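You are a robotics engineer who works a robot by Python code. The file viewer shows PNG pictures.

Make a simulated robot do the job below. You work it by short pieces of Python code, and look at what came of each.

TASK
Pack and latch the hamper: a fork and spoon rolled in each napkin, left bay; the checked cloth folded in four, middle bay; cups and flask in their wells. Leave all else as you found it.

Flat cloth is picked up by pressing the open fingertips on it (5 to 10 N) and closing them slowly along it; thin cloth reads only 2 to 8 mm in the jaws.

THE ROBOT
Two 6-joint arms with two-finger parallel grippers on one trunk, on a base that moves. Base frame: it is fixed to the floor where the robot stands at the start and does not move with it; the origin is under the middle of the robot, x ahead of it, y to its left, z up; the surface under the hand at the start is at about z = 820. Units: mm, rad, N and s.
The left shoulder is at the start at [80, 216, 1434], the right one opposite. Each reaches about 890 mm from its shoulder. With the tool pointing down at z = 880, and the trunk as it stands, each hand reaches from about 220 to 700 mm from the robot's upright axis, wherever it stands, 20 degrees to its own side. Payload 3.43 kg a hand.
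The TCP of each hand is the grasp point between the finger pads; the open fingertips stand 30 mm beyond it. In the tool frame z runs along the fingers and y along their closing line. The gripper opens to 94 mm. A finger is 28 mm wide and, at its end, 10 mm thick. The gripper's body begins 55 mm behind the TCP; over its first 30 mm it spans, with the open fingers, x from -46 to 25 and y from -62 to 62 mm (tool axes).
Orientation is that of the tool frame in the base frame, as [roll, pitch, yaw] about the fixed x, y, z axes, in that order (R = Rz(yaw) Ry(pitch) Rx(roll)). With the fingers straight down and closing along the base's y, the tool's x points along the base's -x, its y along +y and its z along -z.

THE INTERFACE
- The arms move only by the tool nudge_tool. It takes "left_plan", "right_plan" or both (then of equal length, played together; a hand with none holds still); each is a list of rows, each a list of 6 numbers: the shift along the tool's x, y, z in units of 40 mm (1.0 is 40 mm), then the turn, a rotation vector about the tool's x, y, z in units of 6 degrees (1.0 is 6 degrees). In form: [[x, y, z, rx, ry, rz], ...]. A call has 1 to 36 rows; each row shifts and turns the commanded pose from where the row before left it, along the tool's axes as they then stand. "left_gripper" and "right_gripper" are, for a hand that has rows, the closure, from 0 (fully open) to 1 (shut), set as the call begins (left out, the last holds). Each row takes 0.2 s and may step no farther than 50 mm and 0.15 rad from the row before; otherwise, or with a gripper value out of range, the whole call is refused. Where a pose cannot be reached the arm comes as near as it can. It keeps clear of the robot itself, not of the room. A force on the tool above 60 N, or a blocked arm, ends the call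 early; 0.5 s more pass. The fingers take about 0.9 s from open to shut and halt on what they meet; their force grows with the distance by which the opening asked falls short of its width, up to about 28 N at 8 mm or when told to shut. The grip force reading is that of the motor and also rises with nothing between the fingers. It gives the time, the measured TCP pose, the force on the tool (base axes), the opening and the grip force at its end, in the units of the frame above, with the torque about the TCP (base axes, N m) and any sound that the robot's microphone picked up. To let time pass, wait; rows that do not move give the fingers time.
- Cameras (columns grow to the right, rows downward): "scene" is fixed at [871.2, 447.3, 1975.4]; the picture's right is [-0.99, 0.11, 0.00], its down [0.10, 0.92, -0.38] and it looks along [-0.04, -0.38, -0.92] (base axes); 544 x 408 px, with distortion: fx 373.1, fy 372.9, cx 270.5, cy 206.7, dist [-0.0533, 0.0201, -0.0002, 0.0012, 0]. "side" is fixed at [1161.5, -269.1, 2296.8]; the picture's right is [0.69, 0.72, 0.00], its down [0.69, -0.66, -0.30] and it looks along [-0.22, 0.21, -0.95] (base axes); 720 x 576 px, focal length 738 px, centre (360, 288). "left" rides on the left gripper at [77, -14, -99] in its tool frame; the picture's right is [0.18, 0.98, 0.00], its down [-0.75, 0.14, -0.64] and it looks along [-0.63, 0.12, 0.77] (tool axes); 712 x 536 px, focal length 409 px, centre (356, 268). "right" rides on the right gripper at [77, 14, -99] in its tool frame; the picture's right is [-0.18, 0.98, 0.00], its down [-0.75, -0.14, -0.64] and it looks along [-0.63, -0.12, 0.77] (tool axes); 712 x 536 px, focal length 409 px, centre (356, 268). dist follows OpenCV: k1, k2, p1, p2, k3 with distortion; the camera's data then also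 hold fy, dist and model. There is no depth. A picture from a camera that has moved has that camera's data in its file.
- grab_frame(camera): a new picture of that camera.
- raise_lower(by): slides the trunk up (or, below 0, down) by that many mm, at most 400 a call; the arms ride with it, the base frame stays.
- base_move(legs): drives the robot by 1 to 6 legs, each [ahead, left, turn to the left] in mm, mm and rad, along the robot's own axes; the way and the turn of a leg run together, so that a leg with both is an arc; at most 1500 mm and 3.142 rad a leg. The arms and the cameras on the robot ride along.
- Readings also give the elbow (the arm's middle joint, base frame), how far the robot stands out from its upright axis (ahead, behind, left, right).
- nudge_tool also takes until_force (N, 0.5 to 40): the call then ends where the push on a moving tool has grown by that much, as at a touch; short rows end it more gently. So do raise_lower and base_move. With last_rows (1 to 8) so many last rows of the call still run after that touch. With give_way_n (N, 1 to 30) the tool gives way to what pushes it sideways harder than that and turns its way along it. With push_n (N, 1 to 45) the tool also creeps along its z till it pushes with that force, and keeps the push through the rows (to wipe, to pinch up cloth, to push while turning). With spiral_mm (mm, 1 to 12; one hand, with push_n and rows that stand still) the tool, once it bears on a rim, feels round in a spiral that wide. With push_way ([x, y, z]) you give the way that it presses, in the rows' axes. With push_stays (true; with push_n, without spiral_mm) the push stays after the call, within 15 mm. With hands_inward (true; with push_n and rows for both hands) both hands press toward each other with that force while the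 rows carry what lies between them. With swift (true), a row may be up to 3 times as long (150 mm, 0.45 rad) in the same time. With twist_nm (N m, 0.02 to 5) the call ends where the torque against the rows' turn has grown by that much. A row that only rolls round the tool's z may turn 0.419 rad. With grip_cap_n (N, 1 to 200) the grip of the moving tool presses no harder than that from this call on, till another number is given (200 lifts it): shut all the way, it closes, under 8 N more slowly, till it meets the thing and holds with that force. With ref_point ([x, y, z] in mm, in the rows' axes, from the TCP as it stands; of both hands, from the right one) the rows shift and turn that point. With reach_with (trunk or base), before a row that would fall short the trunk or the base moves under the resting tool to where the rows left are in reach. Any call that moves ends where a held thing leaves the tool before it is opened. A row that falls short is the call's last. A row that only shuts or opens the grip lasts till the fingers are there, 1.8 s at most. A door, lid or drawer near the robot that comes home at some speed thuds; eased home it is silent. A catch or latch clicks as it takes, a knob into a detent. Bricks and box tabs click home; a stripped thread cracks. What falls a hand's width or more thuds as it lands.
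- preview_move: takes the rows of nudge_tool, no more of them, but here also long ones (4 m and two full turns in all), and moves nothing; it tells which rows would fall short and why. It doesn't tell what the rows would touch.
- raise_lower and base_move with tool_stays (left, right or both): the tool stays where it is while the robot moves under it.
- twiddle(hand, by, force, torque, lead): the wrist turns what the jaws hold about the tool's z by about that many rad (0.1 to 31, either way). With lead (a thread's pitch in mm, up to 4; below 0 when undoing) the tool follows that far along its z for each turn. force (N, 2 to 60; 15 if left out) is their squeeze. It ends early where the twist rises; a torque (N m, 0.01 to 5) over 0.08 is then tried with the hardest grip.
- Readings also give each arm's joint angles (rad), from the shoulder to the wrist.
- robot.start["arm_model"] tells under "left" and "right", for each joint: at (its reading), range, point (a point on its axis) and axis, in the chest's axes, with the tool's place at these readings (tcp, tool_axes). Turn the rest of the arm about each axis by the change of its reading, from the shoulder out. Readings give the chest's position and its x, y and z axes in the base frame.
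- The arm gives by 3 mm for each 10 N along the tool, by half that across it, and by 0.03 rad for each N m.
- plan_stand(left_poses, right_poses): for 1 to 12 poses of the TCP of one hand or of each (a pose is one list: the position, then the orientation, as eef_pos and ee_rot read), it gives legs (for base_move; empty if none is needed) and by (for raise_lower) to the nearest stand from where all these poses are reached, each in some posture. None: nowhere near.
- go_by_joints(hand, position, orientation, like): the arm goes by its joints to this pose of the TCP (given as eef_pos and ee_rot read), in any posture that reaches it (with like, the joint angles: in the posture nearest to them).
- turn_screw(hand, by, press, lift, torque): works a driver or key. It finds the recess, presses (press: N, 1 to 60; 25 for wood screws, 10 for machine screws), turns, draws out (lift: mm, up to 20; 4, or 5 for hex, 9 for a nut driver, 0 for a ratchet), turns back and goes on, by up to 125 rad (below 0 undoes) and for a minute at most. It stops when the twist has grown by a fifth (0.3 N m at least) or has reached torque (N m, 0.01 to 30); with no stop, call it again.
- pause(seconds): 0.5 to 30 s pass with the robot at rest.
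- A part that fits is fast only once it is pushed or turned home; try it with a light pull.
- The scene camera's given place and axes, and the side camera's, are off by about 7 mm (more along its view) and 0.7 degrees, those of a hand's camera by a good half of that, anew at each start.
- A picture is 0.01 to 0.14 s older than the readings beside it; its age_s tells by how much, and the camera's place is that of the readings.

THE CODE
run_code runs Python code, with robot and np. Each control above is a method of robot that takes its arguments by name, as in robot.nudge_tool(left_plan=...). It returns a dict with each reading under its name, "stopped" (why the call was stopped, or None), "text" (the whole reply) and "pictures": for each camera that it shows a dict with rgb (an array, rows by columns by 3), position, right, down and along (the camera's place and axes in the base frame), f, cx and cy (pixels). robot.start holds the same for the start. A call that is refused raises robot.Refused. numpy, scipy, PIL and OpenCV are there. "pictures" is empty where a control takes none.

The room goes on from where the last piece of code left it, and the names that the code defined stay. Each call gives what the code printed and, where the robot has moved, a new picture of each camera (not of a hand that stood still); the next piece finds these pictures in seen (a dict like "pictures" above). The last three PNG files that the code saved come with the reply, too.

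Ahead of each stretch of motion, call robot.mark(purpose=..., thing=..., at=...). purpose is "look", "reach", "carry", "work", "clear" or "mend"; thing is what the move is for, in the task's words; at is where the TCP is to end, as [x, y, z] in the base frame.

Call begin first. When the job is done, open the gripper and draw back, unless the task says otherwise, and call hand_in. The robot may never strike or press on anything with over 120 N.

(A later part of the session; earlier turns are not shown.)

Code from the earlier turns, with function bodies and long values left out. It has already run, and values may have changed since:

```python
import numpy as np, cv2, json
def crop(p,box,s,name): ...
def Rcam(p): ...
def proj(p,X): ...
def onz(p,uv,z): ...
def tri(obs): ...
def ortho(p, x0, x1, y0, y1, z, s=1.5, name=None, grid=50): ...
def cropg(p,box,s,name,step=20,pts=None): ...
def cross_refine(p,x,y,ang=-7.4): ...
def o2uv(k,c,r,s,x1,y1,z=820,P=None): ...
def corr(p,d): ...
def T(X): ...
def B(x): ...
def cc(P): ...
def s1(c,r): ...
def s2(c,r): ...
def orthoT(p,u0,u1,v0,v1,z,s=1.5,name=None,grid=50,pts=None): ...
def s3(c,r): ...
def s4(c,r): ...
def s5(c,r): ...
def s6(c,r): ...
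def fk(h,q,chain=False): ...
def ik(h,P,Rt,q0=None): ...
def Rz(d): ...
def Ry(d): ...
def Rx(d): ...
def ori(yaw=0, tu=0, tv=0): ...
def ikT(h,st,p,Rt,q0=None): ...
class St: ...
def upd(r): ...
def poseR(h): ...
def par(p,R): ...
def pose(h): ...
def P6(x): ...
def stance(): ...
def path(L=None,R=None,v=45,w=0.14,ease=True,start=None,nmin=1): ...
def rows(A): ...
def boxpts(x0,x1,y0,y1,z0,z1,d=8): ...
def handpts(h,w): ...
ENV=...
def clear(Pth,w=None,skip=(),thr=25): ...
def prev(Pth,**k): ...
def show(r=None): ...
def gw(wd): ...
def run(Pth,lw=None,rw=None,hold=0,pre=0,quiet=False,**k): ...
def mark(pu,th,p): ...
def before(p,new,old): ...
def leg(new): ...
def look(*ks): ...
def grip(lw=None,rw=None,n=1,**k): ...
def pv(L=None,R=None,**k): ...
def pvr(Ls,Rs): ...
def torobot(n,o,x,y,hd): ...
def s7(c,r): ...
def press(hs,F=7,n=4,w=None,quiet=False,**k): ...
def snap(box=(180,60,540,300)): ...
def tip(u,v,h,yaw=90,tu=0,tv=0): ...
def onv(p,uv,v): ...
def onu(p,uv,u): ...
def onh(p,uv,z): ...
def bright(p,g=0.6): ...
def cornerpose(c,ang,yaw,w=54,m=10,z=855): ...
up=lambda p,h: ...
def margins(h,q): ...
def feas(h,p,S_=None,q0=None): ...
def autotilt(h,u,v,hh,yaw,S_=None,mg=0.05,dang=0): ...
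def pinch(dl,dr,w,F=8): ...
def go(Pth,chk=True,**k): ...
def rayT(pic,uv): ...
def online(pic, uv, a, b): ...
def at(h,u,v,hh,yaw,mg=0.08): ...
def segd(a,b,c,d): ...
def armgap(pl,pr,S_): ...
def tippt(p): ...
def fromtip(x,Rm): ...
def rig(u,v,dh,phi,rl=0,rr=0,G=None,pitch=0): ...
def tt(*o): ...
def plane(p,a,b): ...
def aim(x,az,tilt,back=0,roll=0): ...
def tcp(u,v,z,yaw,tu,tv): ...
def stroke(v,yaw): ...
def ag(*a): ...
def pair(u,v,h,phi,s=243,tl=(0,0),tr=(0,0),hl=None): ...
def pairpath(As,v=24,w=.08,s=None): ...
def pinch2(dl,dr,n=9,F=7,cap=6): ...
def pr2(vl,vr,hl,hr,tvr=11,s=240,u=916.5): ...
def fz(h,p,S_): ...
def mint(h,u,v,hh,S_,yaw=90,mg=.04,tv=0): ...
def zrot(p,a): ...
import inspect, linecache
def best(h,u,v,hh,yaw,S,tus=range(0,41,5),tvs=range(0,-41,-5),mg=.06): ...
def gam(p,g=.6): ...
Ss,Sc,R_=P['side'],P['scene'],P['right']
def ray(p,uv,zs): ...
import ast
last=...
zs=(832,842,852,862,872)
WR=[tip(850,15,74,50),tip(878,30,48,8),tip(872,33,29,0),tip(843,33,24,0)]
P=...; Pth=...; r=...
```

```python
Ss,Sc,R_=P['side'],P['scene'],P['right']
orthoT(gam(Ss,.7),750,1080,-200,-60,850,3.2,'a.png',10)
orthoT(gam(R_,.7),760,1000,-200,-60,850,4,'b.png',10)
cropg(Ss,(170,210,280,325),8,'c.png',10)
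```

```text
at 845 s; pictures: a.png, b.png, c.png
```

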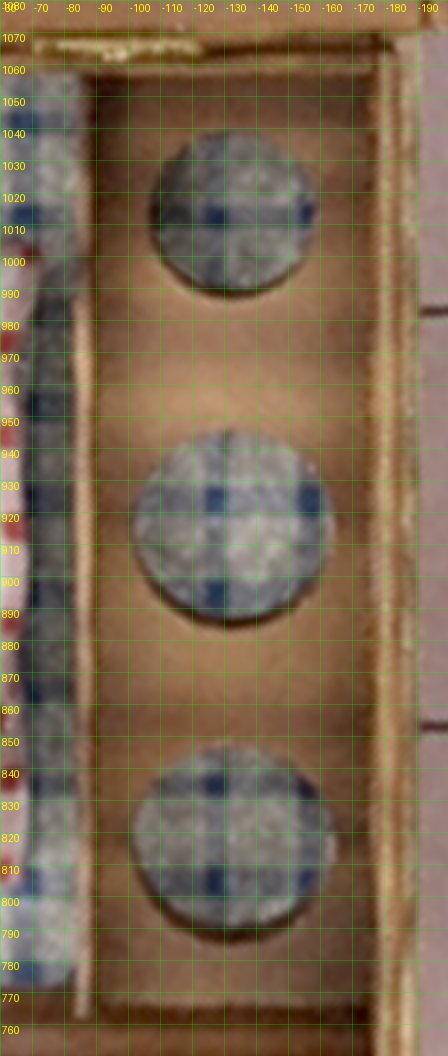

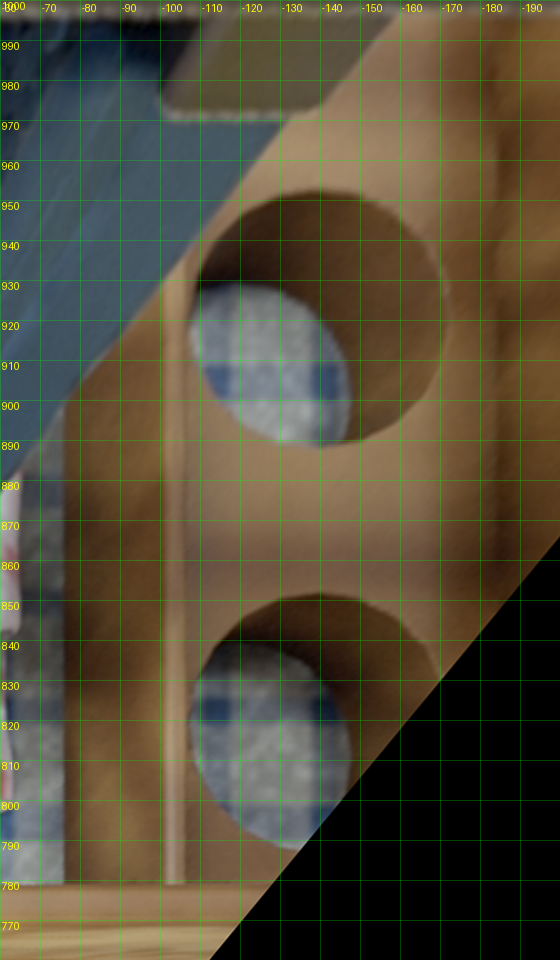

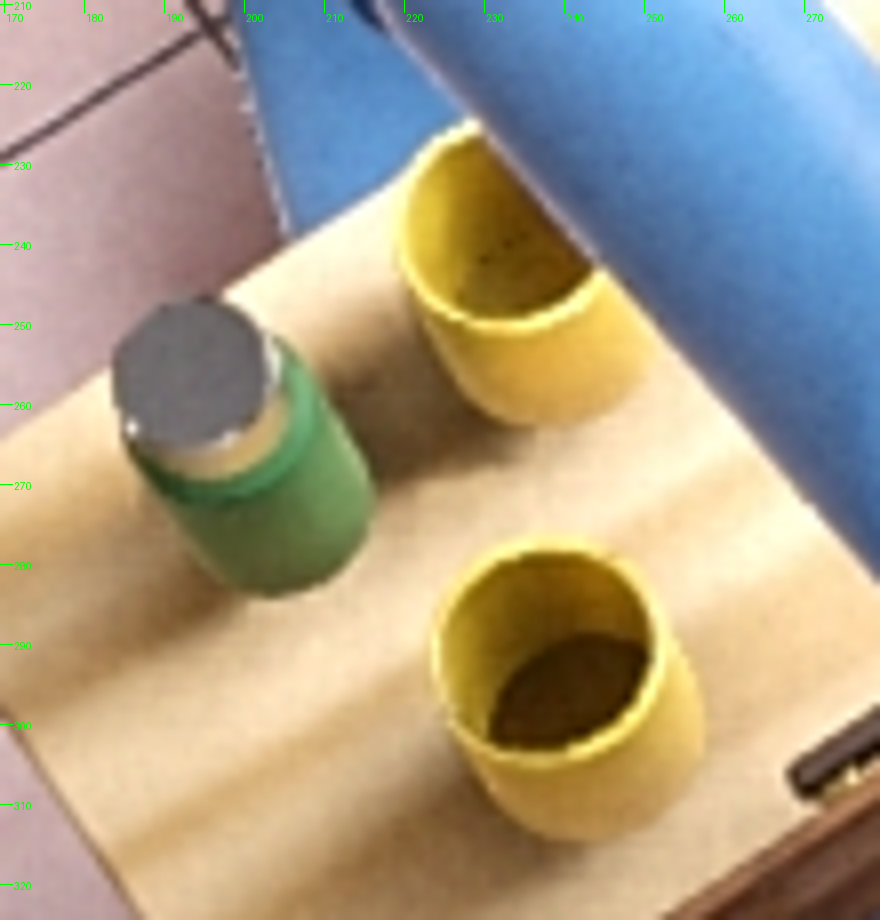

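```python
from scipy.ndimage import map_coordinates, gaussian_filter
from scipy.optimize import minimize
def circ(c,n=72,a0=0,a1=360):
    a=np.radians(np.linspace(a0,a1,n,endpoint=False)); return np.c_[c[0]+c[3]*np.cos(a),c[1]+c[3]*np.sin(a),np.full(n,c[2])]
def BB(X): return np.array([B(x) for x in X])
def edgescore(p,c,a0=0,a1=360,d=None,sg=.6):
    if '_g' not in p: p['_g']=[gaussian_filter((p['rgb'][...,k]/255.)**.6,sg) for k in range(3)]
    dist=np.linalg.norm(T(p['position'])-np.array(c[:3])); d=d or max(.5,dist/p['f']*.7)
    o=proj(p,BB(circ([*c[:3],c[3]+d],72,a0,a1))); i=proj(p,BB(circ([*c[:3],c[3]-d],72,a0,a1)))
    s=np.sqrt(sum((map_coordinates(g,[o[:,1],o[:,0]],order=1,mode='nearest')-map_coordinates(g,[i[:,1],i[:,0]],order=1,mode='nearest'))**2 for g in p['_g']))
    return np.sqrt(s+1e-4).mean()
def fitc(ps,c0,free=(0,1,3),**k):
    c0=np.array(c0,float)
    def f(x):
        c=c0.copy(); c[list(free)]+=x; return -sum(edgescore(p,c,**k) for p in ps)
    best=min((minimize(f,x0,method='Nelder-Mead',options=dict(initial_simplex=np.vstack([x0,x0+np.eye(len(free))*1.2]),xatol=.05,fatol=1e-5)) for x0 in [np.zeros(len(free))]+[np.random.RandomState(i).randn(len(free))*1.2 for i in range(3)]),key=lambda r:r.fun)
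    c=c0.copy(); c[list(free)]+=best.x; return np.round(c,1)
def over(p,cs,box,s,name):
    pts=np.vstack([proj(p,BB(circ(c,36))) for c in cs]); return cropg(p,box,s,name,0,pts=pts)
W1=[fitc([Ss],(816.5,-133,855,31)),fitc([Ss],(915,-133,855,31)),fitc([Ss],(1012.5,-133,855,26))]
print('side wells',W1)
print('scene wells',[fitc([Sc],c) for c in W1])
print('hand',[fitc([R_],(915+k,-136,z,31.5),a0=-130,a1=90) for z,k in ((853,3),(855,1),(857,0))])
print('cupA',fitc([Ss],(680,-70,895,30)),'flask',fitc([Ss],(584,-105,922,22)),fitc([Sc],(584,-105,922,22)))
```

```text
side wells [array([ 817. , -133. ,  855. ,   31.1]), array([ 915.1, -133.2,  855. ,   31.3]), array([1012.7, -132.1,  855. ,   26. ])]
scene wells [array([ 816.2, -150.7,  855. ,   27.5]), array([ 915.6, -132.7,  855. ,   31.4]), array([1011.5, -133.1,  855. ,   25.3])]
hand [array([ 917.4, -136.7,  853. ,   31.5]), array([ 915.6, -134.8,  855. ,   31.2]), array([ 913.7, -132.9,  857. ,   30.8])]
cupA [678.7 -69.3 895.   26.1] flask [ 581.7 -102.5  922.    23.6] [577.3 -99.9 922.   27.1]
at 845 s; pictures: none, as the robot has not moved
```

```python
ENV['divR']=(760,1072,-89,-83,820,871); ENV['plate']=(760,1072,-175,-89,820,855.5)
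S_=stance()
def pv(WR,v=45,**k):
    Pth=path(R=WR,v=v,**k); r=robot.preview_move(right_plan=rows(Pth['right'])); print(len(Pth['right'])-1,r['text'][:420]); return Pth
for nm,(u,v,hh,yw) in dict(cupA=(680,-70,58,-90),cupB=(577.5,-15.5,58,-90),flask=(584,-105,80,0)).items():
    print(nm,[ (x,np.round(feas('right',tip(u,v,x,yw),S_)[0],2).tolist(),fz('right',tip(u,v,x,yw),S_)) for x in (hh,hh+60,hh+115)])
    pv([tip(790,0,140,yw/3),tip(u,v,135,yw),tip(u,v,hh,yw)])
for a in [(817,-133,67,-90),(817,-133,175,-90),(915,-133,67,-90),(915,-133,175,-90),(1012.5,-133,89,0),(1012.5,-133,130,0),(760,-120,195,0),(700,-110,195,0),(900,-133,195,0)]:
    print(a,fz('right',tip(*a),S_))
```

```text
cupA [(58, [0.53, -0.36, 0.0, 1.92, -0.0, -1.57, 1.25], (0.0, 0.44, 4)), (118, [0.53, -0.36, 0.0, 2.12, -0.0, -1.76, 1.25], (0.0, 0.25, 4)), (173, [0.53, -0.33, 0.0, 2.27, -0.0, -1.94, 1.25], (0.0, 0.07, 4))]
15 right hand would fall short: row 13, 14, 15 (row 13: the arm would meet the robot's body; short by 20.0 mm and 0.07 rad; no clear posture reaches the last pose from here; it does with the base 0.0 mm ahead and 100.0 to the left; it does with the tool turned by [0.035, 0.262, 0.0] rad about the base axes; with reach_with the robot looks for a place from which the rows are in reach)
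cupB [(58, [0.35, -0.67, 0.0, 2.09, -0.0, -1.42, 1.43], (0.0, 0.47, 2)), (118, [0.35, -0.7, 0.0, 2.3, -0.0, -1.6, 1.43], (0.0, 0.27, 2)), (173, [0.35, -0.7, 0.0, 2.47, -0.0, -1.77, 1.43], (0.0, 0.1, 2))]
15 right hand would fall short: row 12, 13, 14, 15 (row 12: the arm would meet the robot's body; short by 28.0 mm and 0.122 rad; no clear posture reaches the last pose from here; it does with the base 100.0 mm ahead and 0.0 to the left; it does with the tool turned by [0.035, 0.262, 0.0] rad about the base axes; with reach_with the robot looks for a place from which the rows are in reach)
flask [(80, [0.94, -0.55, 0.0, 2.11, -0.0, -1.56, -0.73], (0.0, 0.45, 4)), (140, [0.94, -0.56, 0.0, 2.3, -0.0, -1.75, -0.73], (0.0, 0.26, 4)), (195, [0.94, -0.53, 0.0, 2.46, -0.0, -1.93, -0.73], (0.0, 0.07, 4))]
10 right hand would fall short: row 6, 7, 8, 9, 10 (row 6: the arm would meet the robot's body; short by 29.0 mm and 0.0 rad; no clear posture reaches the last pose from here; it does with the base 141.0 mm ahead and 141.0 to the left; it does with the tool turned by [-0.524, 0.07, 0.0] rad about the base axes; with reach_with the robot looks for a place from which the rows are in reach)
(817, -133, 67, -90) (0.0, 0.39, 4)
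(817, -133, 175, -90) (0.0, 0.05, 4)
(915, -133, 67, -90) (0.0, 0.48, 4)
(915, -133, 175, -90) (0.0, 0.14, 4)
(1012.5, -133, 89, 0) (0.0, 0.61, 2)
(1012.5, -133, 130, 0) (0.0, 0.48, 4)
(760, -120, 195, 0) (5.6, 0.0, 4)
(700, -110, 195, 0) (4.1, 0.0, 4)
(900, -133, 195, 0) (0.0, 0.07, 4)
at 845 s; pictures: scene, side
```

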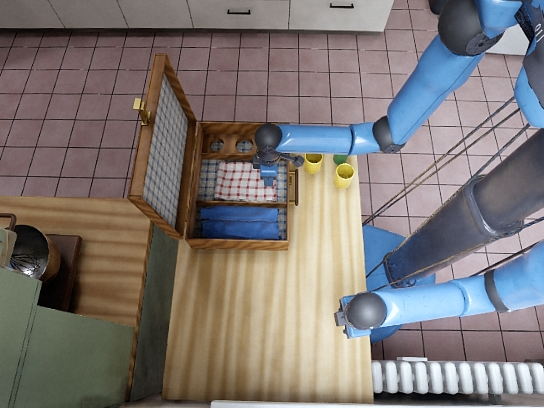

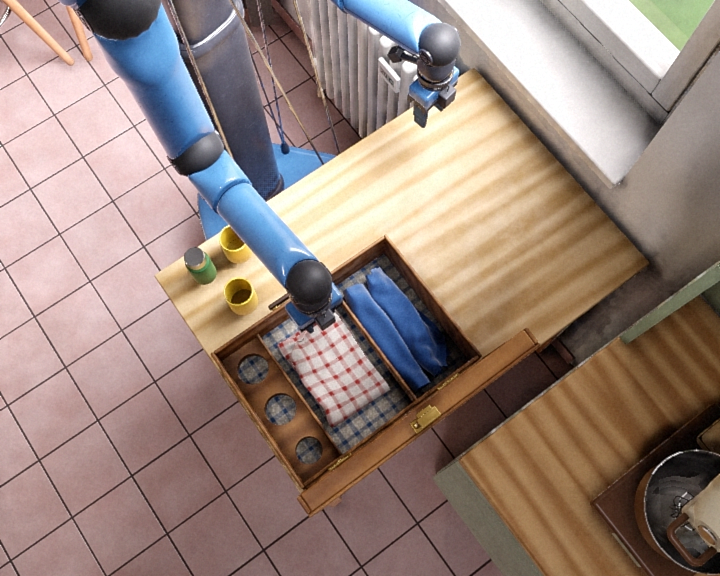

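```python
S1=(342.5,195.3,-12.,1504.)
hov=tip(680,-66,128,-90)
pre=before(hov,S1,stance()); print(np.round(pre,1), np.round(before(pose('left'),stance(),S1),1))
for a in [(680,-70,58,-90),(700,-90,170,-90),(760,-120,172,-90),(817,-133,172,-90),(817,-133,67,-90),(915,-133,172,-90),(915,-133,67,-90),(577.5,-15.5,58,-90),(590,-20,140,-90),(650,-60,170,-90)]:
    print(a,fz('right',tip(*a),S1),np.round(feas('right',tip(*a),S1)[0][:2],2))
WR=[tip(812,40,122,-20),pre]
Pth=path(R=WR,v=30); prev(Pth,w={'right':78})
mark('reach','cup',tip(680,-70,58,-90))
r=go(Pth,rw=78)
if r:
    r=upd(robot.base_move(legs=[leg(S1[:3])])); show()
    P=look()
```

```text
[757.   93.9 979.  -66.   -0.    0. ] [695.  328.5 976.8 -14.1   0.3  -0.2]
(680, -70, 58, -90) (0.0, 0.4, 4) [-0.09 -0.13]
(700, -90, 170, -90) (0.0, 0.05, 4) [-0.03 -0.04]
(760, -120, 172, -90) (0.0, 0.07, 4) [0.02 0.13]
(817, -133, 172, -90) (0.0, 0.13, 4) [0.02 0.29]
(817, -133, 67, -90) (0.0, 0.46, 4) [0.02 0.28]
(915, -133, 172, -90) (0.0, 0.3, 4) [-0.02  0.58]
(915, -133, 67, -90) (0.0, 0.62, 2) [-0.02  0.66]
(577.5, -15.5, 58, -90) (0.0, 0.46, 4) [-0.29 -0.42]
(590, -20, 140, -90) (0.0, 0.19, 4) [-0.27 -0.39]
(650, -60, 170, -90) (0.0, 0.05, 4) [-0.11 -0.19]
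rows 10 | every row is in reach
clear {}
left [610.1 460.4 976.8   9.9   0.3  -0. ] w 43.9 g 0.0 F [ 0.1 -1.9  0.7] q [-0.04 -0.33  2.12  0.   -1.78  0.01]
right [757.6  94.1 978.8 -66.1  -0.3  -0.3] w 77.8 g 0.2 F [ 1.3  0.4 -0.2] q [-0.1  -0.12  1.95 -0.   -1.83  1.46]
stance [ 342.3  195.3   12.  1504. ] stopped None []
left [695.2 328.2 976.7 -14.2   0.3  -0.2] w 43.9 g 0.0 F [-0.9 -1.1  1.3] q [-0.04 -0.33  2.12  0.   -1.78  0.01]
right [680.2 -66.6 978.8 -90.   -0.5   0. ] w 77.8 g 0.1 F [ 0.3  0.3 -0.3] q [-0.1  -0.12  1.95 -0.   -1.83  1.46]
stance [ 342.6  196.   -12.6 1504. ] stopped None []
at 849 s; pictures: scene, right, left, side
```

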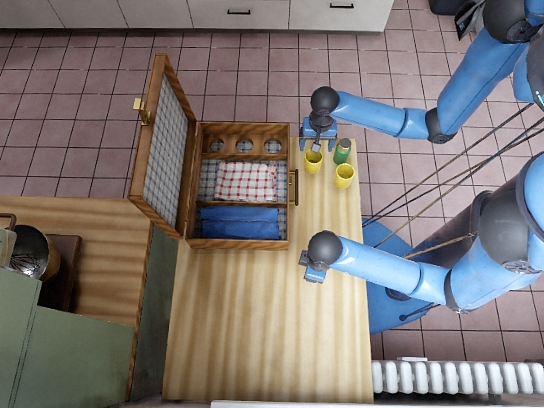

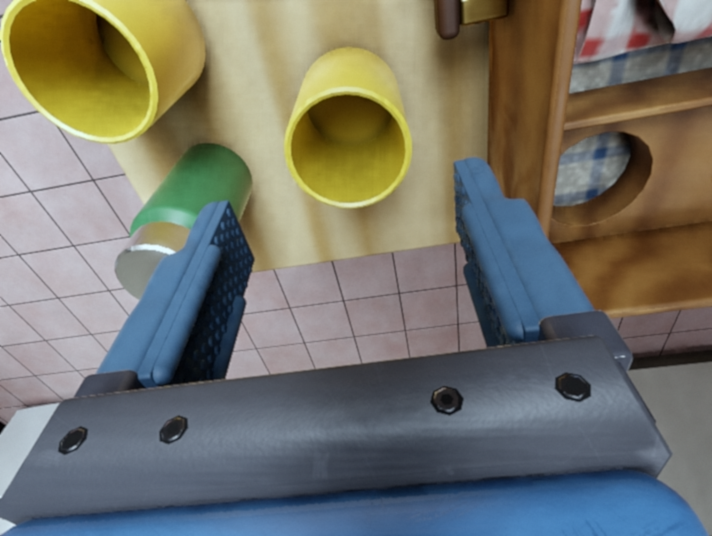

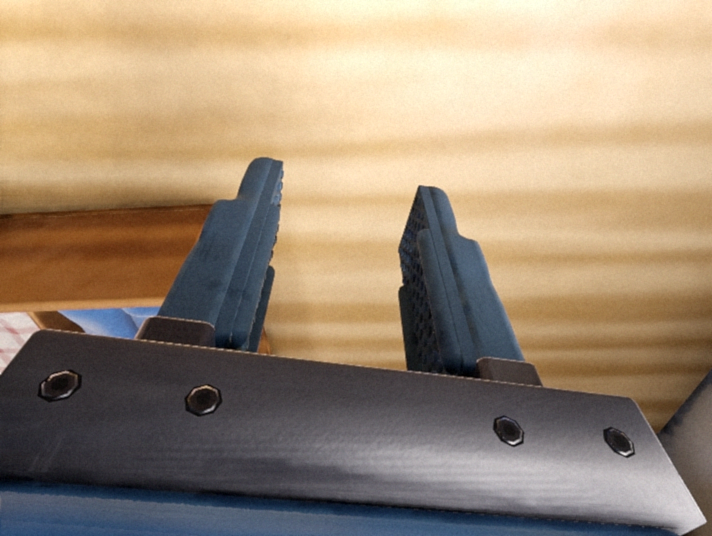

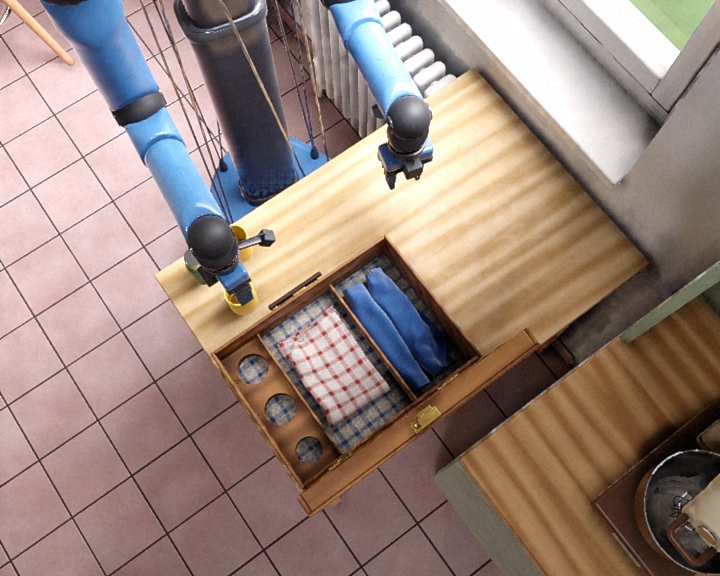

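```python
Ss,Sc,R_=P['side'],P['scene'],P['right']; PC0=dict(P)
def fitpts(p,uvs,z):
    X=np.array([onh(p,uv,z)[:2] for uv in uvs]); A=np.c_[2*X,np.ones(len(X))]; s=np.linalg.lstsq(A,(X**2).sum(1),rcond=None)[0]; r=np.sqrt(s[2]+s[0]**2+s[1]**2)
    return np.round([s[0],s[1],z,r,np.std(np.linalg.norm(X-s[:2],axis=1))],1)
rimA=[(285,150),(348,87),(412,150),(350,208),(303,105),(393,104),(395,190),(305,192)]
for z in (890,893,896,899): print('A',fitc([R_],fitpts(R_,rimA,z)[:4]))
print('well',fitc([R_],(817,-133,855.3,31.2),a0=-120,a1=100))
print('B',[fitc([R_],(577,-15.5,z,30),a0=170,a1=400) for z in(893,896)])
cropg(R_,(0,0,440,320),2.6,'a.png',20)
```

```text
A [676.5 -70.1 890.   27.6]
A [676.8 -68.8 893.   27.2]
A [677.1 -67.5 896.   26.7]
A [677.4 -66.1 899.   26.3]
well [ 816.7 -131.   855.3   30.8]
B [array([575. , -13.2, 893. ,  28.8]), array([575.1, -13. , 896. ,  26.7])]
at 849 s; pictures: a.png
```

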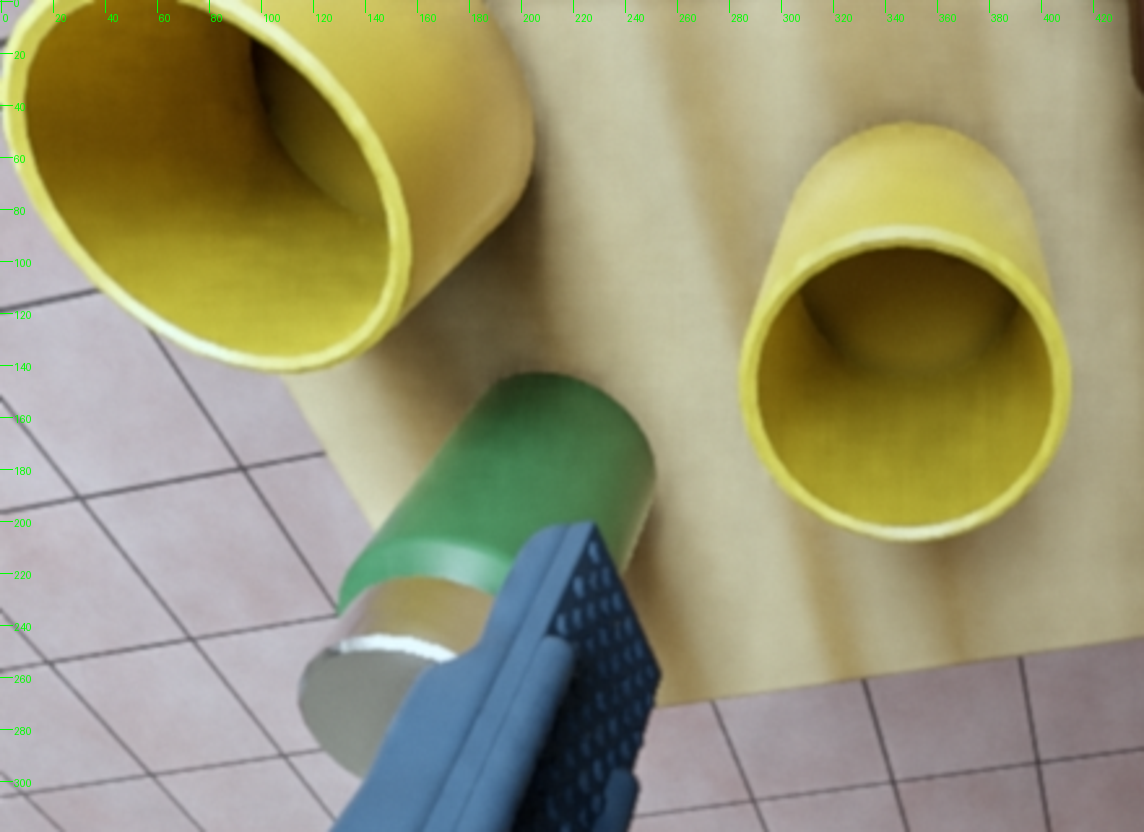

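```python
def px(x,y,s=2.6,o=(0,0)): return (x/s-.5+o[0],y/s-.5+o[1])
rimA=[px(*a) for a in [(741,380),(905,225),(1071,378),(908,543),(785,272),(1025,270),(1026,492),(790,492)]]
for z in (888,891,894): print('A outer',fitpts(R_,rimA,z))
botA=[px(*a) for a in [(800,190),(825,155),(865,130),(908,122),(955,130),(1000,160),(1026,200)]]
print('A bottom',fitpts(R_,botA,821),fitc([R_],(677,-70,821,28),a0=20,a1=160))
botF=[px(*a) for a in [(495,385),(520,374),(550,372),(600,390),(635,420),(654,462)]]
print('F bottom',fitpts(R_,botF,821),fitc([R_],(583,-104,821,24),a0=-20,a1=130))
rimB=[px(*a) for a in [(2,110),(15,30),(90,290),(180,355),(285,372),(360,352),(405,300),(410,240),(380,160),(320,80),(220,12)]]
for z in (888,891,894): print('B outer',fitpts(R_,rimB,z))
print('side A bottom',[np.round(onh(Ss,uv,821),1) for uv in [(257,301),(242,314.3)]])
cropg(R_,(530,110,680,240),6,'a.png',10)
```

```text
A outer [676.6 -70.8 888.   31.3   0.3]
A outer [676.9 -69.5 891.   30.8   0.3]
A outer [677.2 -68.2 894.   30.3   0.3]
A bottom [677.3 -67.3 821.   29.5   0.1] [676.7 -68.5 821.   30.4]
F bottom [ 575.7 -100.8  821.    24.5    0.1] [ 575.8 -100.9  821.    24.5]
B outer [568.6 -15.2 888.   31.    0.7]
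B outer [570.6 -14.8 891.   30.5   0.7]
B outer [572.6 -14.3 894.   30.    0.7]
side A bottom [array([694.6, -46.2, 821. ]), array([700.4, -87.5, 821. ])]
at 849 s; pictures: a.png
```

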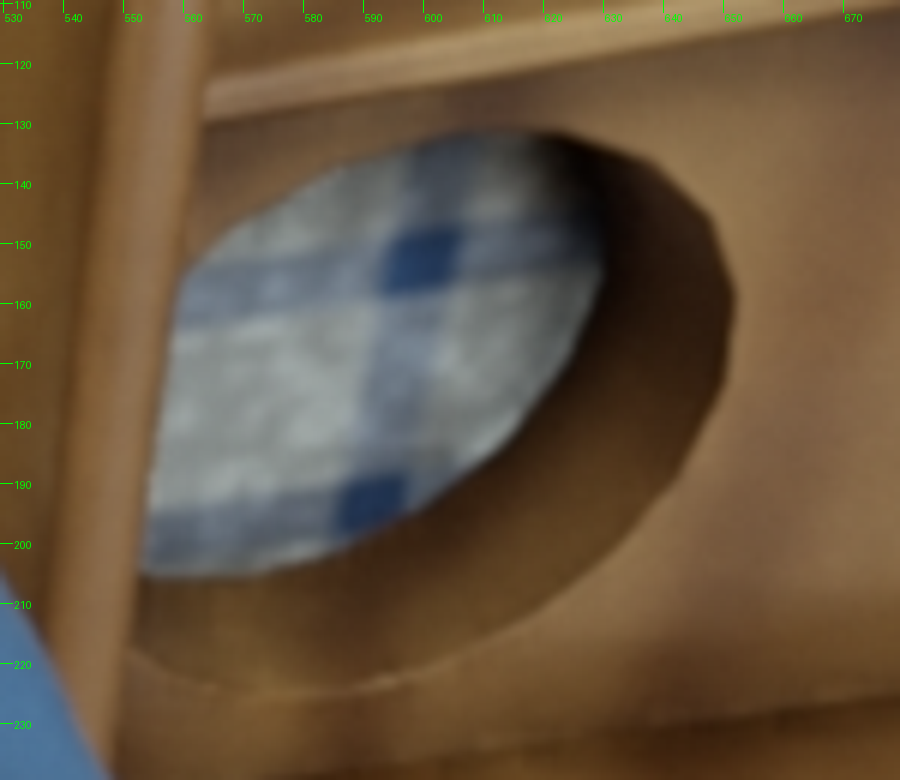

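```python
G=tip(679.5,-68,46,-90)
Pth=path(R=[tip(679.5,-68,90,-90),G],v=25); print(clear(Pth,w={'right':76},skip=('cupA',)))
mark('reach','cup',G)
r=go(Pth,rw=76,quiet=True)
if r:
    r=grip(rw=0,n=2,grip_cap_n=14)
    P=look(); cropg(P['right'],(170,0,530,330),3,'a.png',20)
```

```text
{('right', 'finger', 'flask'): (14, 3), ('right', 'finger', 'hamN'): (24, 3), ('right', 'finger', 'cupB'): (18, 4), ('right', 'finger', 'handle'): (21, 5)}
left [695.1 327.6 976.8 -14.2   0.3  -0.2] w 43.9 g 0.1 F [-0.9 -1.2  1.4] q [-0.04 -0.33  2.12  0.   -1.78  0.01]
right [679.7 -68.9 896.6 -90.   -0.    0. ] w 59.8 g 13.3 F [0.1 1.7 1.7] q [-0.1  -0.13  1.7   0.   -1.57  1.45]
stance [ 342.4  195.2  -12.6 1504. ] stopped None []
at 852 s; pictures: scene, right, side, a.png
```

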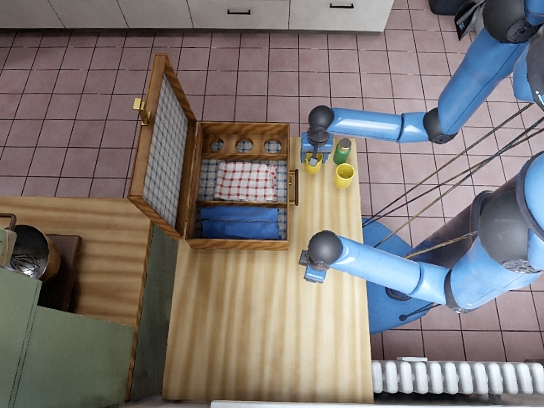

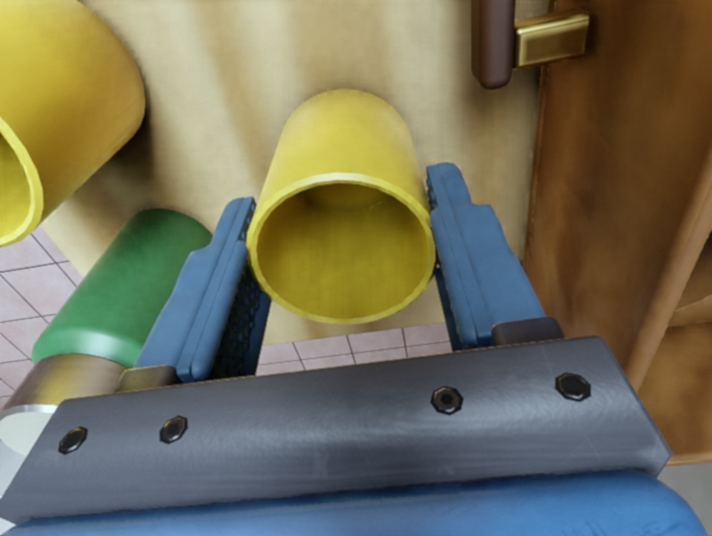

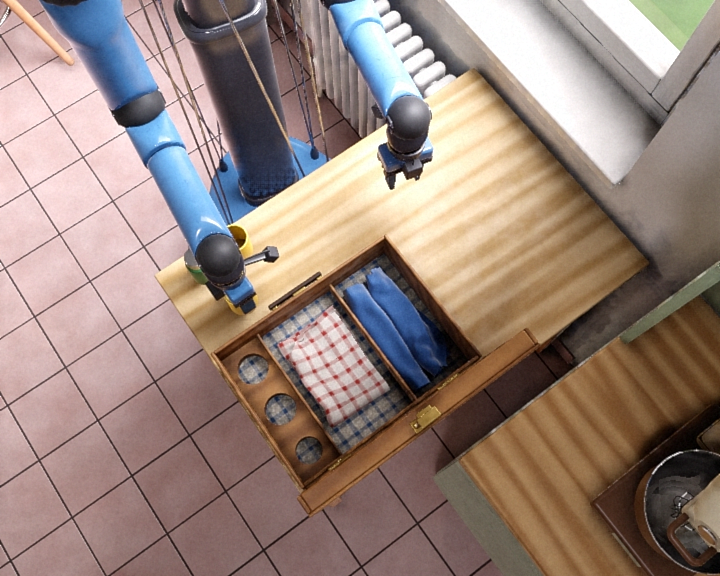

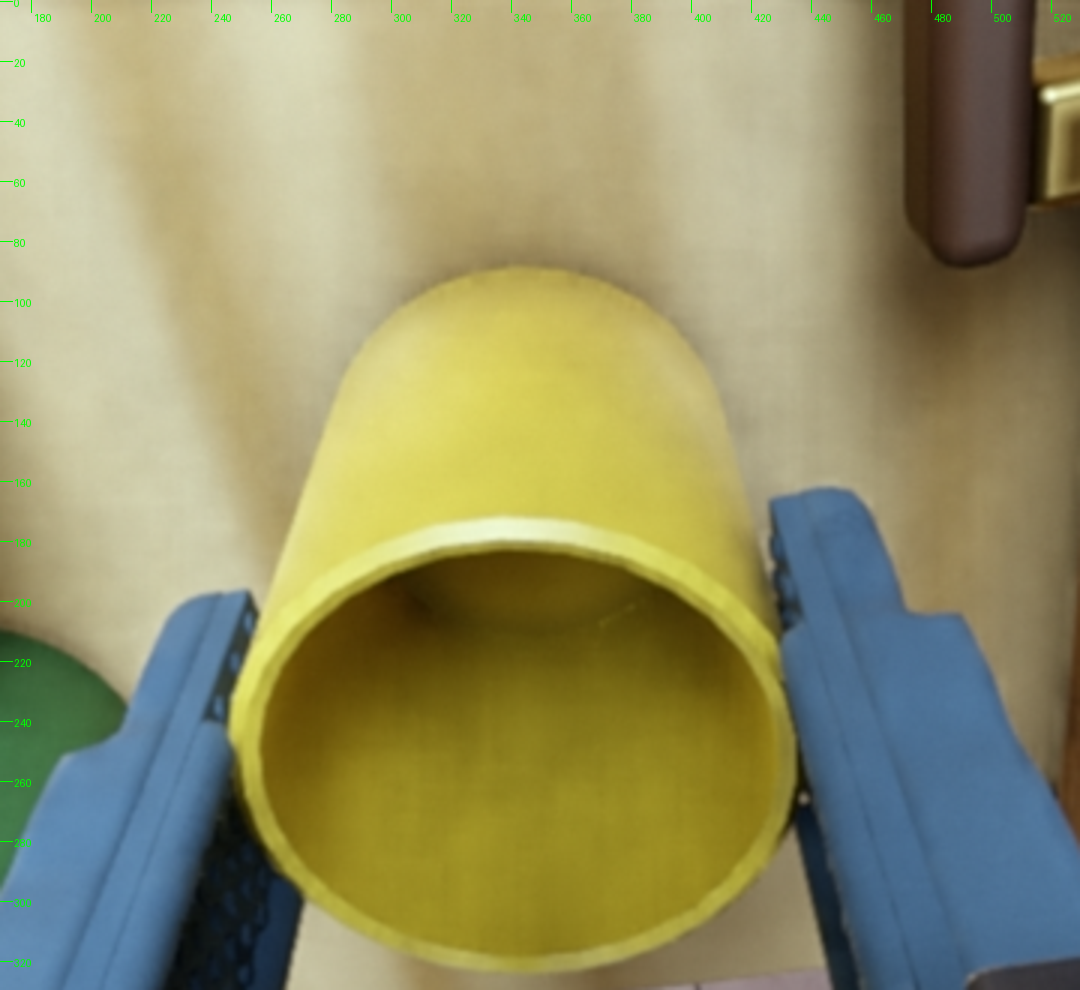

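```python
R_=P['right']
cb=fitc([R_],(677,-68,820.5,30),free=(0,1),a0=15,a1=165); print('bottom',cb,'TCP',np.round(pose('right'),1))
rim=[px(x,y,3,(170,0)) for x,y in [(229,735),(300,595),(400,538),(520,516),(650,540),(740,600),(797,750),(745,890),(540,972),(320,912)]]
print(fitpts(R_,rim,895))
PG=dict(R_); pG=pose('right')
WR=[tip(680,-69,100,-90),tip(694,-78,158,-90),tip(760,-108,166,-90),tip(850,-128,162,-90),tip(906,-132,140,-90),tip(915,-132.5,110,-90),tip(915,-132.5,92,-90)]
Pth=path(R=WR,v=28); prev(Pth,skip=('cupA',))
print([np.round(tippt(p)).tolist() for p in Pth['right'][3:9]])
mark('carry','cup',tip(915,-133,55,-90))
r=go(Pth,hold=2)
if r:
    P=look(); cropg(gam(P['right'],.8),(170,0,530,330),3,'a.png',20)
```

```text
bottom [676.5 -68.4 820.5  30. ] TCP [679.7 -68.9 896.6 -90.   -0.    0. ]
[676.5 -68.1 895.   30.2   0.4]
rows 16 | every row is in reach
clear {('right', 'finger', 'flask'): (23, 1), ('right', 'finger', 'handle'): (23, 0)}
[[681.0, -69.0, 933.0], [685.0, -72.0, 958.0], [696.0, -79.0, 980.0], [719.0, -91.0, 985.0], [743.0, -102.0, 987.0], [768.0, -110.0, 987.0]]
left [695.2 327.6 976.8 -14.2   0.3  -0.2] w 43.9 g 0.0 F [-1.  -1.2  1.4] q [-0.04 -0.33  2.12  0.   -1.78  0.01]
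right [ 914.1 -132.2  943.3  -90.     0.1   -0. ] w 59.4 g 13.4 F [-0.3  1.5  0.2] q [-0.03  0.61  0.82  0.   -1.43  1.39]
stance [ 342.5  195.   -12.6 1504. ] stopped None []
at 856 s; pictures: scene, right, side, a.png
```

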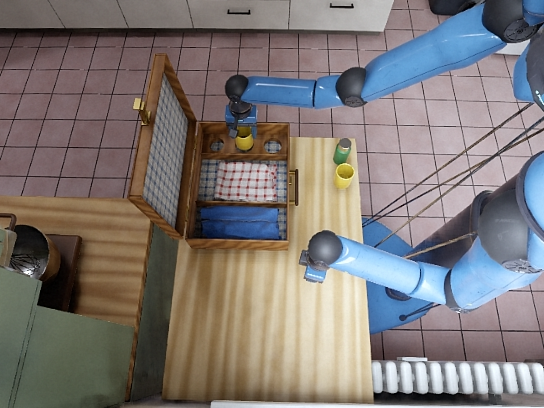

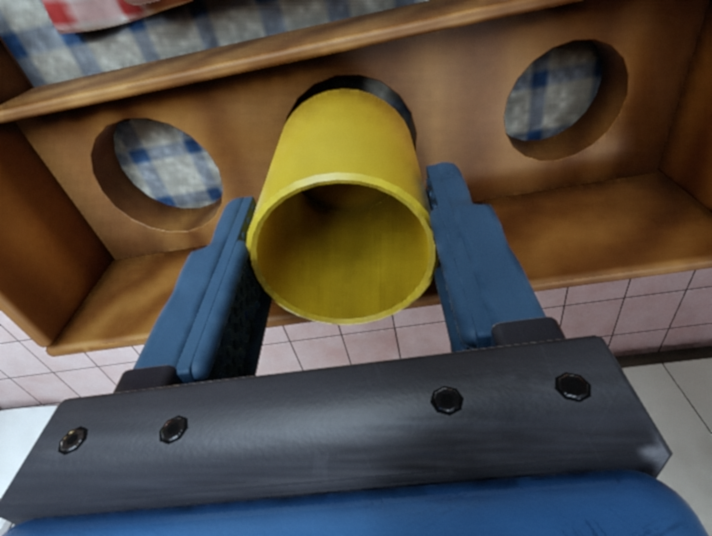

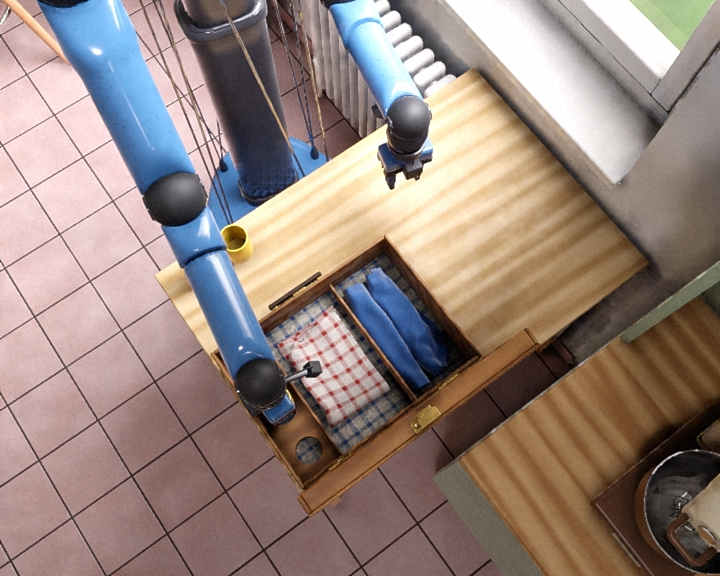

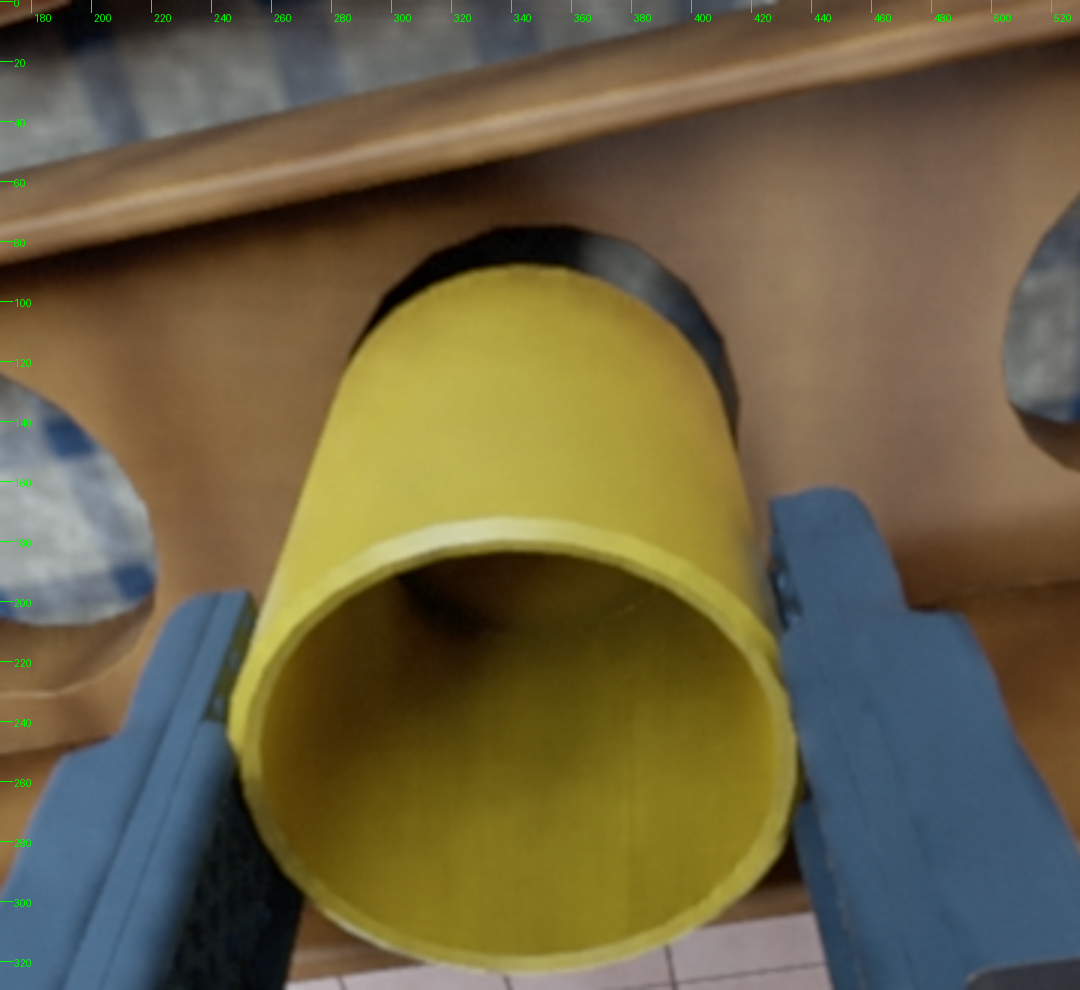

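```python
R_=P['right']; p=pose('right'); zb=p[2]-76.1
print('cup bottom',fitc([R_],(911,-132,zb,30),free=(0,1),a0=25,a1=155))
for z in (854,855,856,857):
    print(z,'well2',fitc([R_],(914,-132,z,31.2),a0=15,a1=150),fitc([R_],(914,-132,z,31.2),free=(0,1),a0=15,a1=150),'well1',fitc([R_],(815,-132,z,31.2)),'well3',fitc([R_],(1011,-132,z,26)))
w2=[px(x,y,3,(170,0)) for x,y in [(352,350),(385,295),(430,255),(495,229),(565,226),(635,243),(688,280),(724,335),(738,400)]]
print(fitpts(R_,w2,855.5))
```

```text
cup bottom [ 911.  -131.2  867.2   30. ]
854 well2 [ 909.7 -137.7  854.    32.7] [ 913.3 -131.2  854.    31.2] well1 [ 814.  -131.3  854.    31.4] well3 [1012.  -131.5  854.    26.6]
855 well2 [ 909.8 -137.3  855.    32.6] [ 913.4 -130.9  855.    31.2] well1 [ 814.6 -130.9  855.    31.3] well3 [1011.6 -131.1  855.    26.5]
856 well2 [ 909.9 -136.8  856.    32.4] [ 913.3 -130.7  856.    31.2] well1 [ 815.2 -130.5  856.    31.1] well3 [1011.1 -130.6  856.    26.3]
857 well2 [ 910.  -136.3  857.    32.2] [ 913.4 -130.5  857.    31.2] well1 [ 815.8 -130.1  857.    30.9] well3 [1010.7 -130.2  857.    26.2]
[ 913.3 -130.8  855.5   31.5    0.3]
at 856 s; pictures: none, as the robot has not moved
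```

```python
A=np.array([pose('right')]+[tcp(916.3,-131.9,z,-90,0,0) for z in (939,935,932,929,924,918,913,909,906,904,902)])
r=run({'right':A},until_force=7)
P=look(); cropg(gam(P['right'],.8),(170,0,530,330),3,'a.png',20)
```

```text
left [695.3 327.5 976.7 -14.2   0.3  -0.2] w 43.9 g 0.1 F [-0.7 -1.3  1.5] q [-0.04 -0.33  2.12  0.   -1.78  0.01]
right [ 917.9 -132.4  906.6  -90.     0.1   -0. ] w 59.8 g 13.7 F [0.4 2.6 2.6] q [-0.03  0.72  0.5   0.   -1.22  1.39]
stance [ 342.7  195.1  -12.6 1503.9] stopped stopped in row 11 (right hand): the force on the tool changed by as much as was asked; the commanded pose now lies on the row's line, as far along as the tool got []
at 859 s; pictures: scene, right, side, a.png
```

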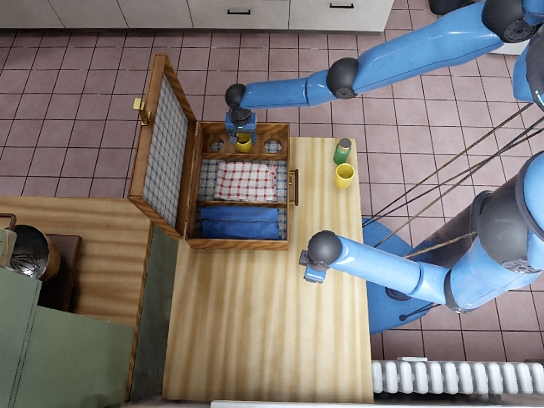

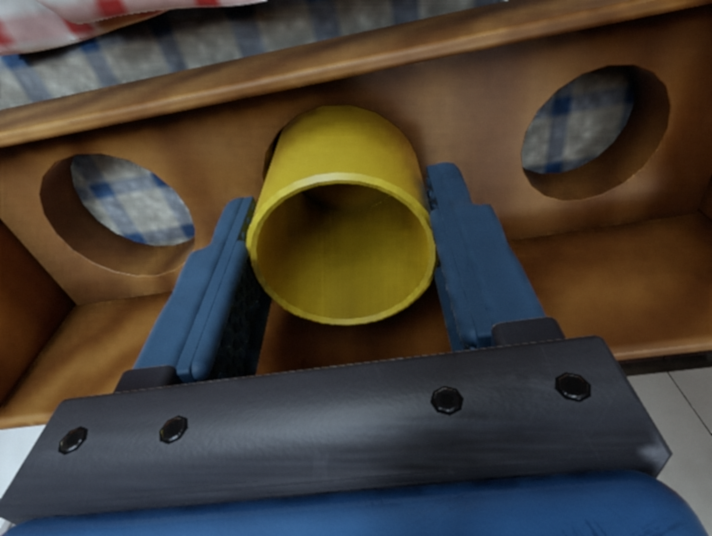

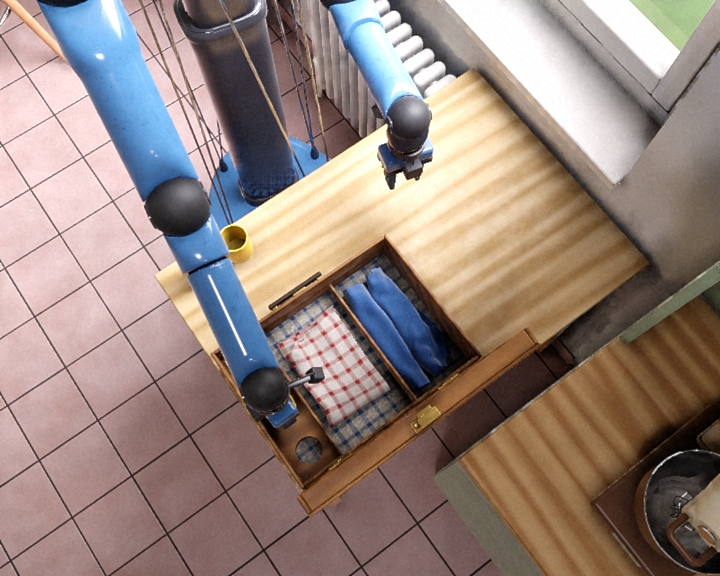

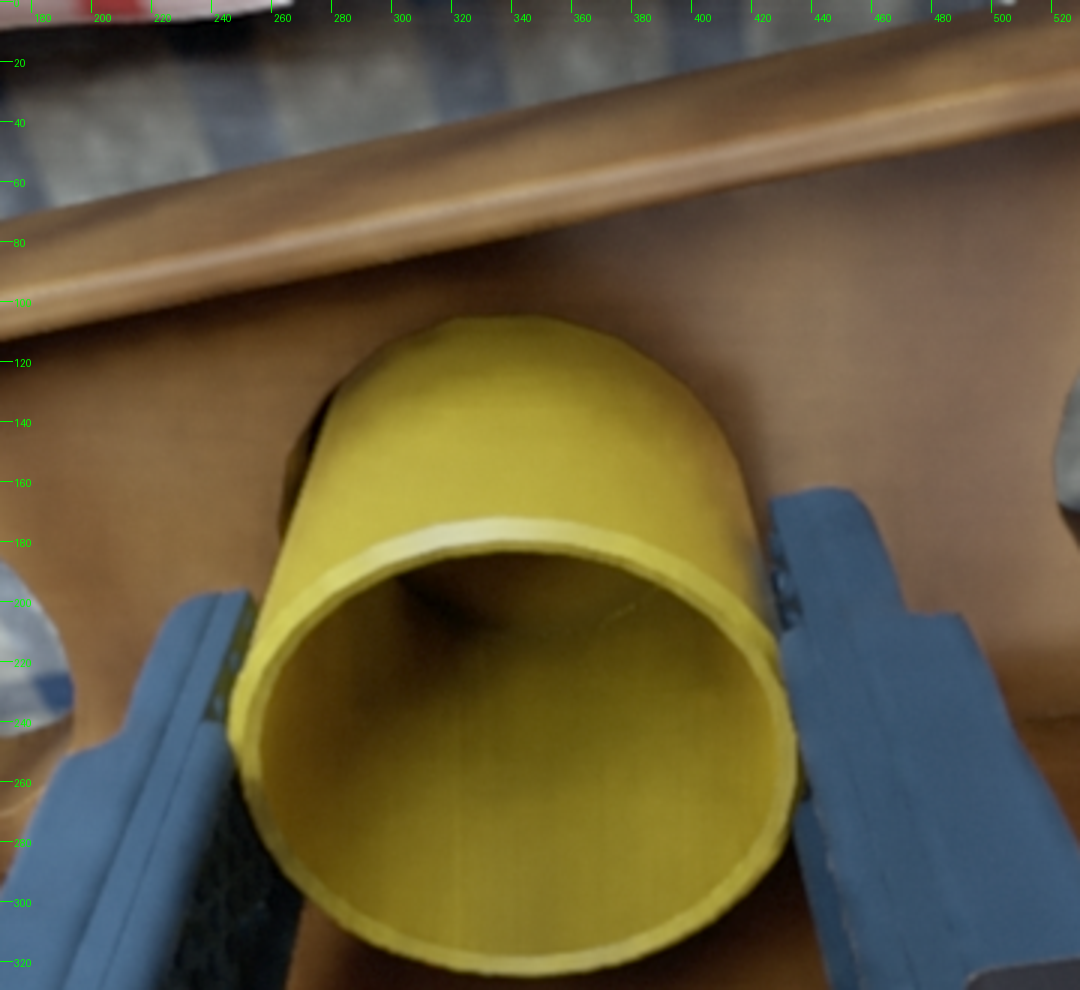

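```python
ENV.pop('cupA'); ENV['cup1']=(885,946,-163,-102,820,905)
mark('clear','cup',tip(915,-132,110,-90))
r=grip(rw=76,n=1,grip_cap_n=200)
G=tip(576.5,-15,48,-90)
WR=[tip(917,-132,96,-90),tip(885,-124,128,-90),tip(760,-78,132,-90),tip(630,-28,122,-90),tip(580,-15.5,100,-90),tip(576.5,-15,76,-90),G]
Pth=path(R=WR,v=36); prev(Pth,skip=('cupB','cup1'))
mark('reach','cup',G)
r=go(Pth,hold=0)
if r:
    P=look(); R_=P['right']; print(fitc([R_],(574,-15,820.5,30),free=(0,1),a0=15,a1=165)); cropg(R_,(130,0,570,330),2.5,'a.png',20)
```

```text
left [695.3 327.5 976.8 -14.2   0.3  -0.2] w 43.9 g 0.1 F [-0.7 -1.3  1.5] q [-0.04 -0.33  2.12  0.   -1.78  0.01]
right [ 917.  -132.   906.   -90.     0.1   -0. ] w 75.6 g 0.1 F [1.1 2.2 2. ] q [-0.04  0.71  0.51  0.   -1.22  1.39]
stance [ 342.6  195.1  -12.6 1504. ] stopped None []
rows 15 | every row is in reach
clear {('right', 'finger', 'plate'): (20, 0)}
left [695.2 327.6 976.8 -14.2   0.3  -0.2] w 43.9 g 0.1 F [-0.7 -1.3  1.8] q [-0.04 -0.33  2.12  0.   -1.78  0.01]
right [576.1 -15.2 899.7 -90.    0.1  -0. ] w 75.6 g 0.1 F [0.  0.6 1.9] q [-0.3  -0.42  1.94 -0.   -1.52  1.66]
stance [ 342.5  195.1  -12.6 1504. ] stopped None []
[574.8 -13.8 820.5  30. ]
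at 863 s; pictures: scene, right, side, a.png
```

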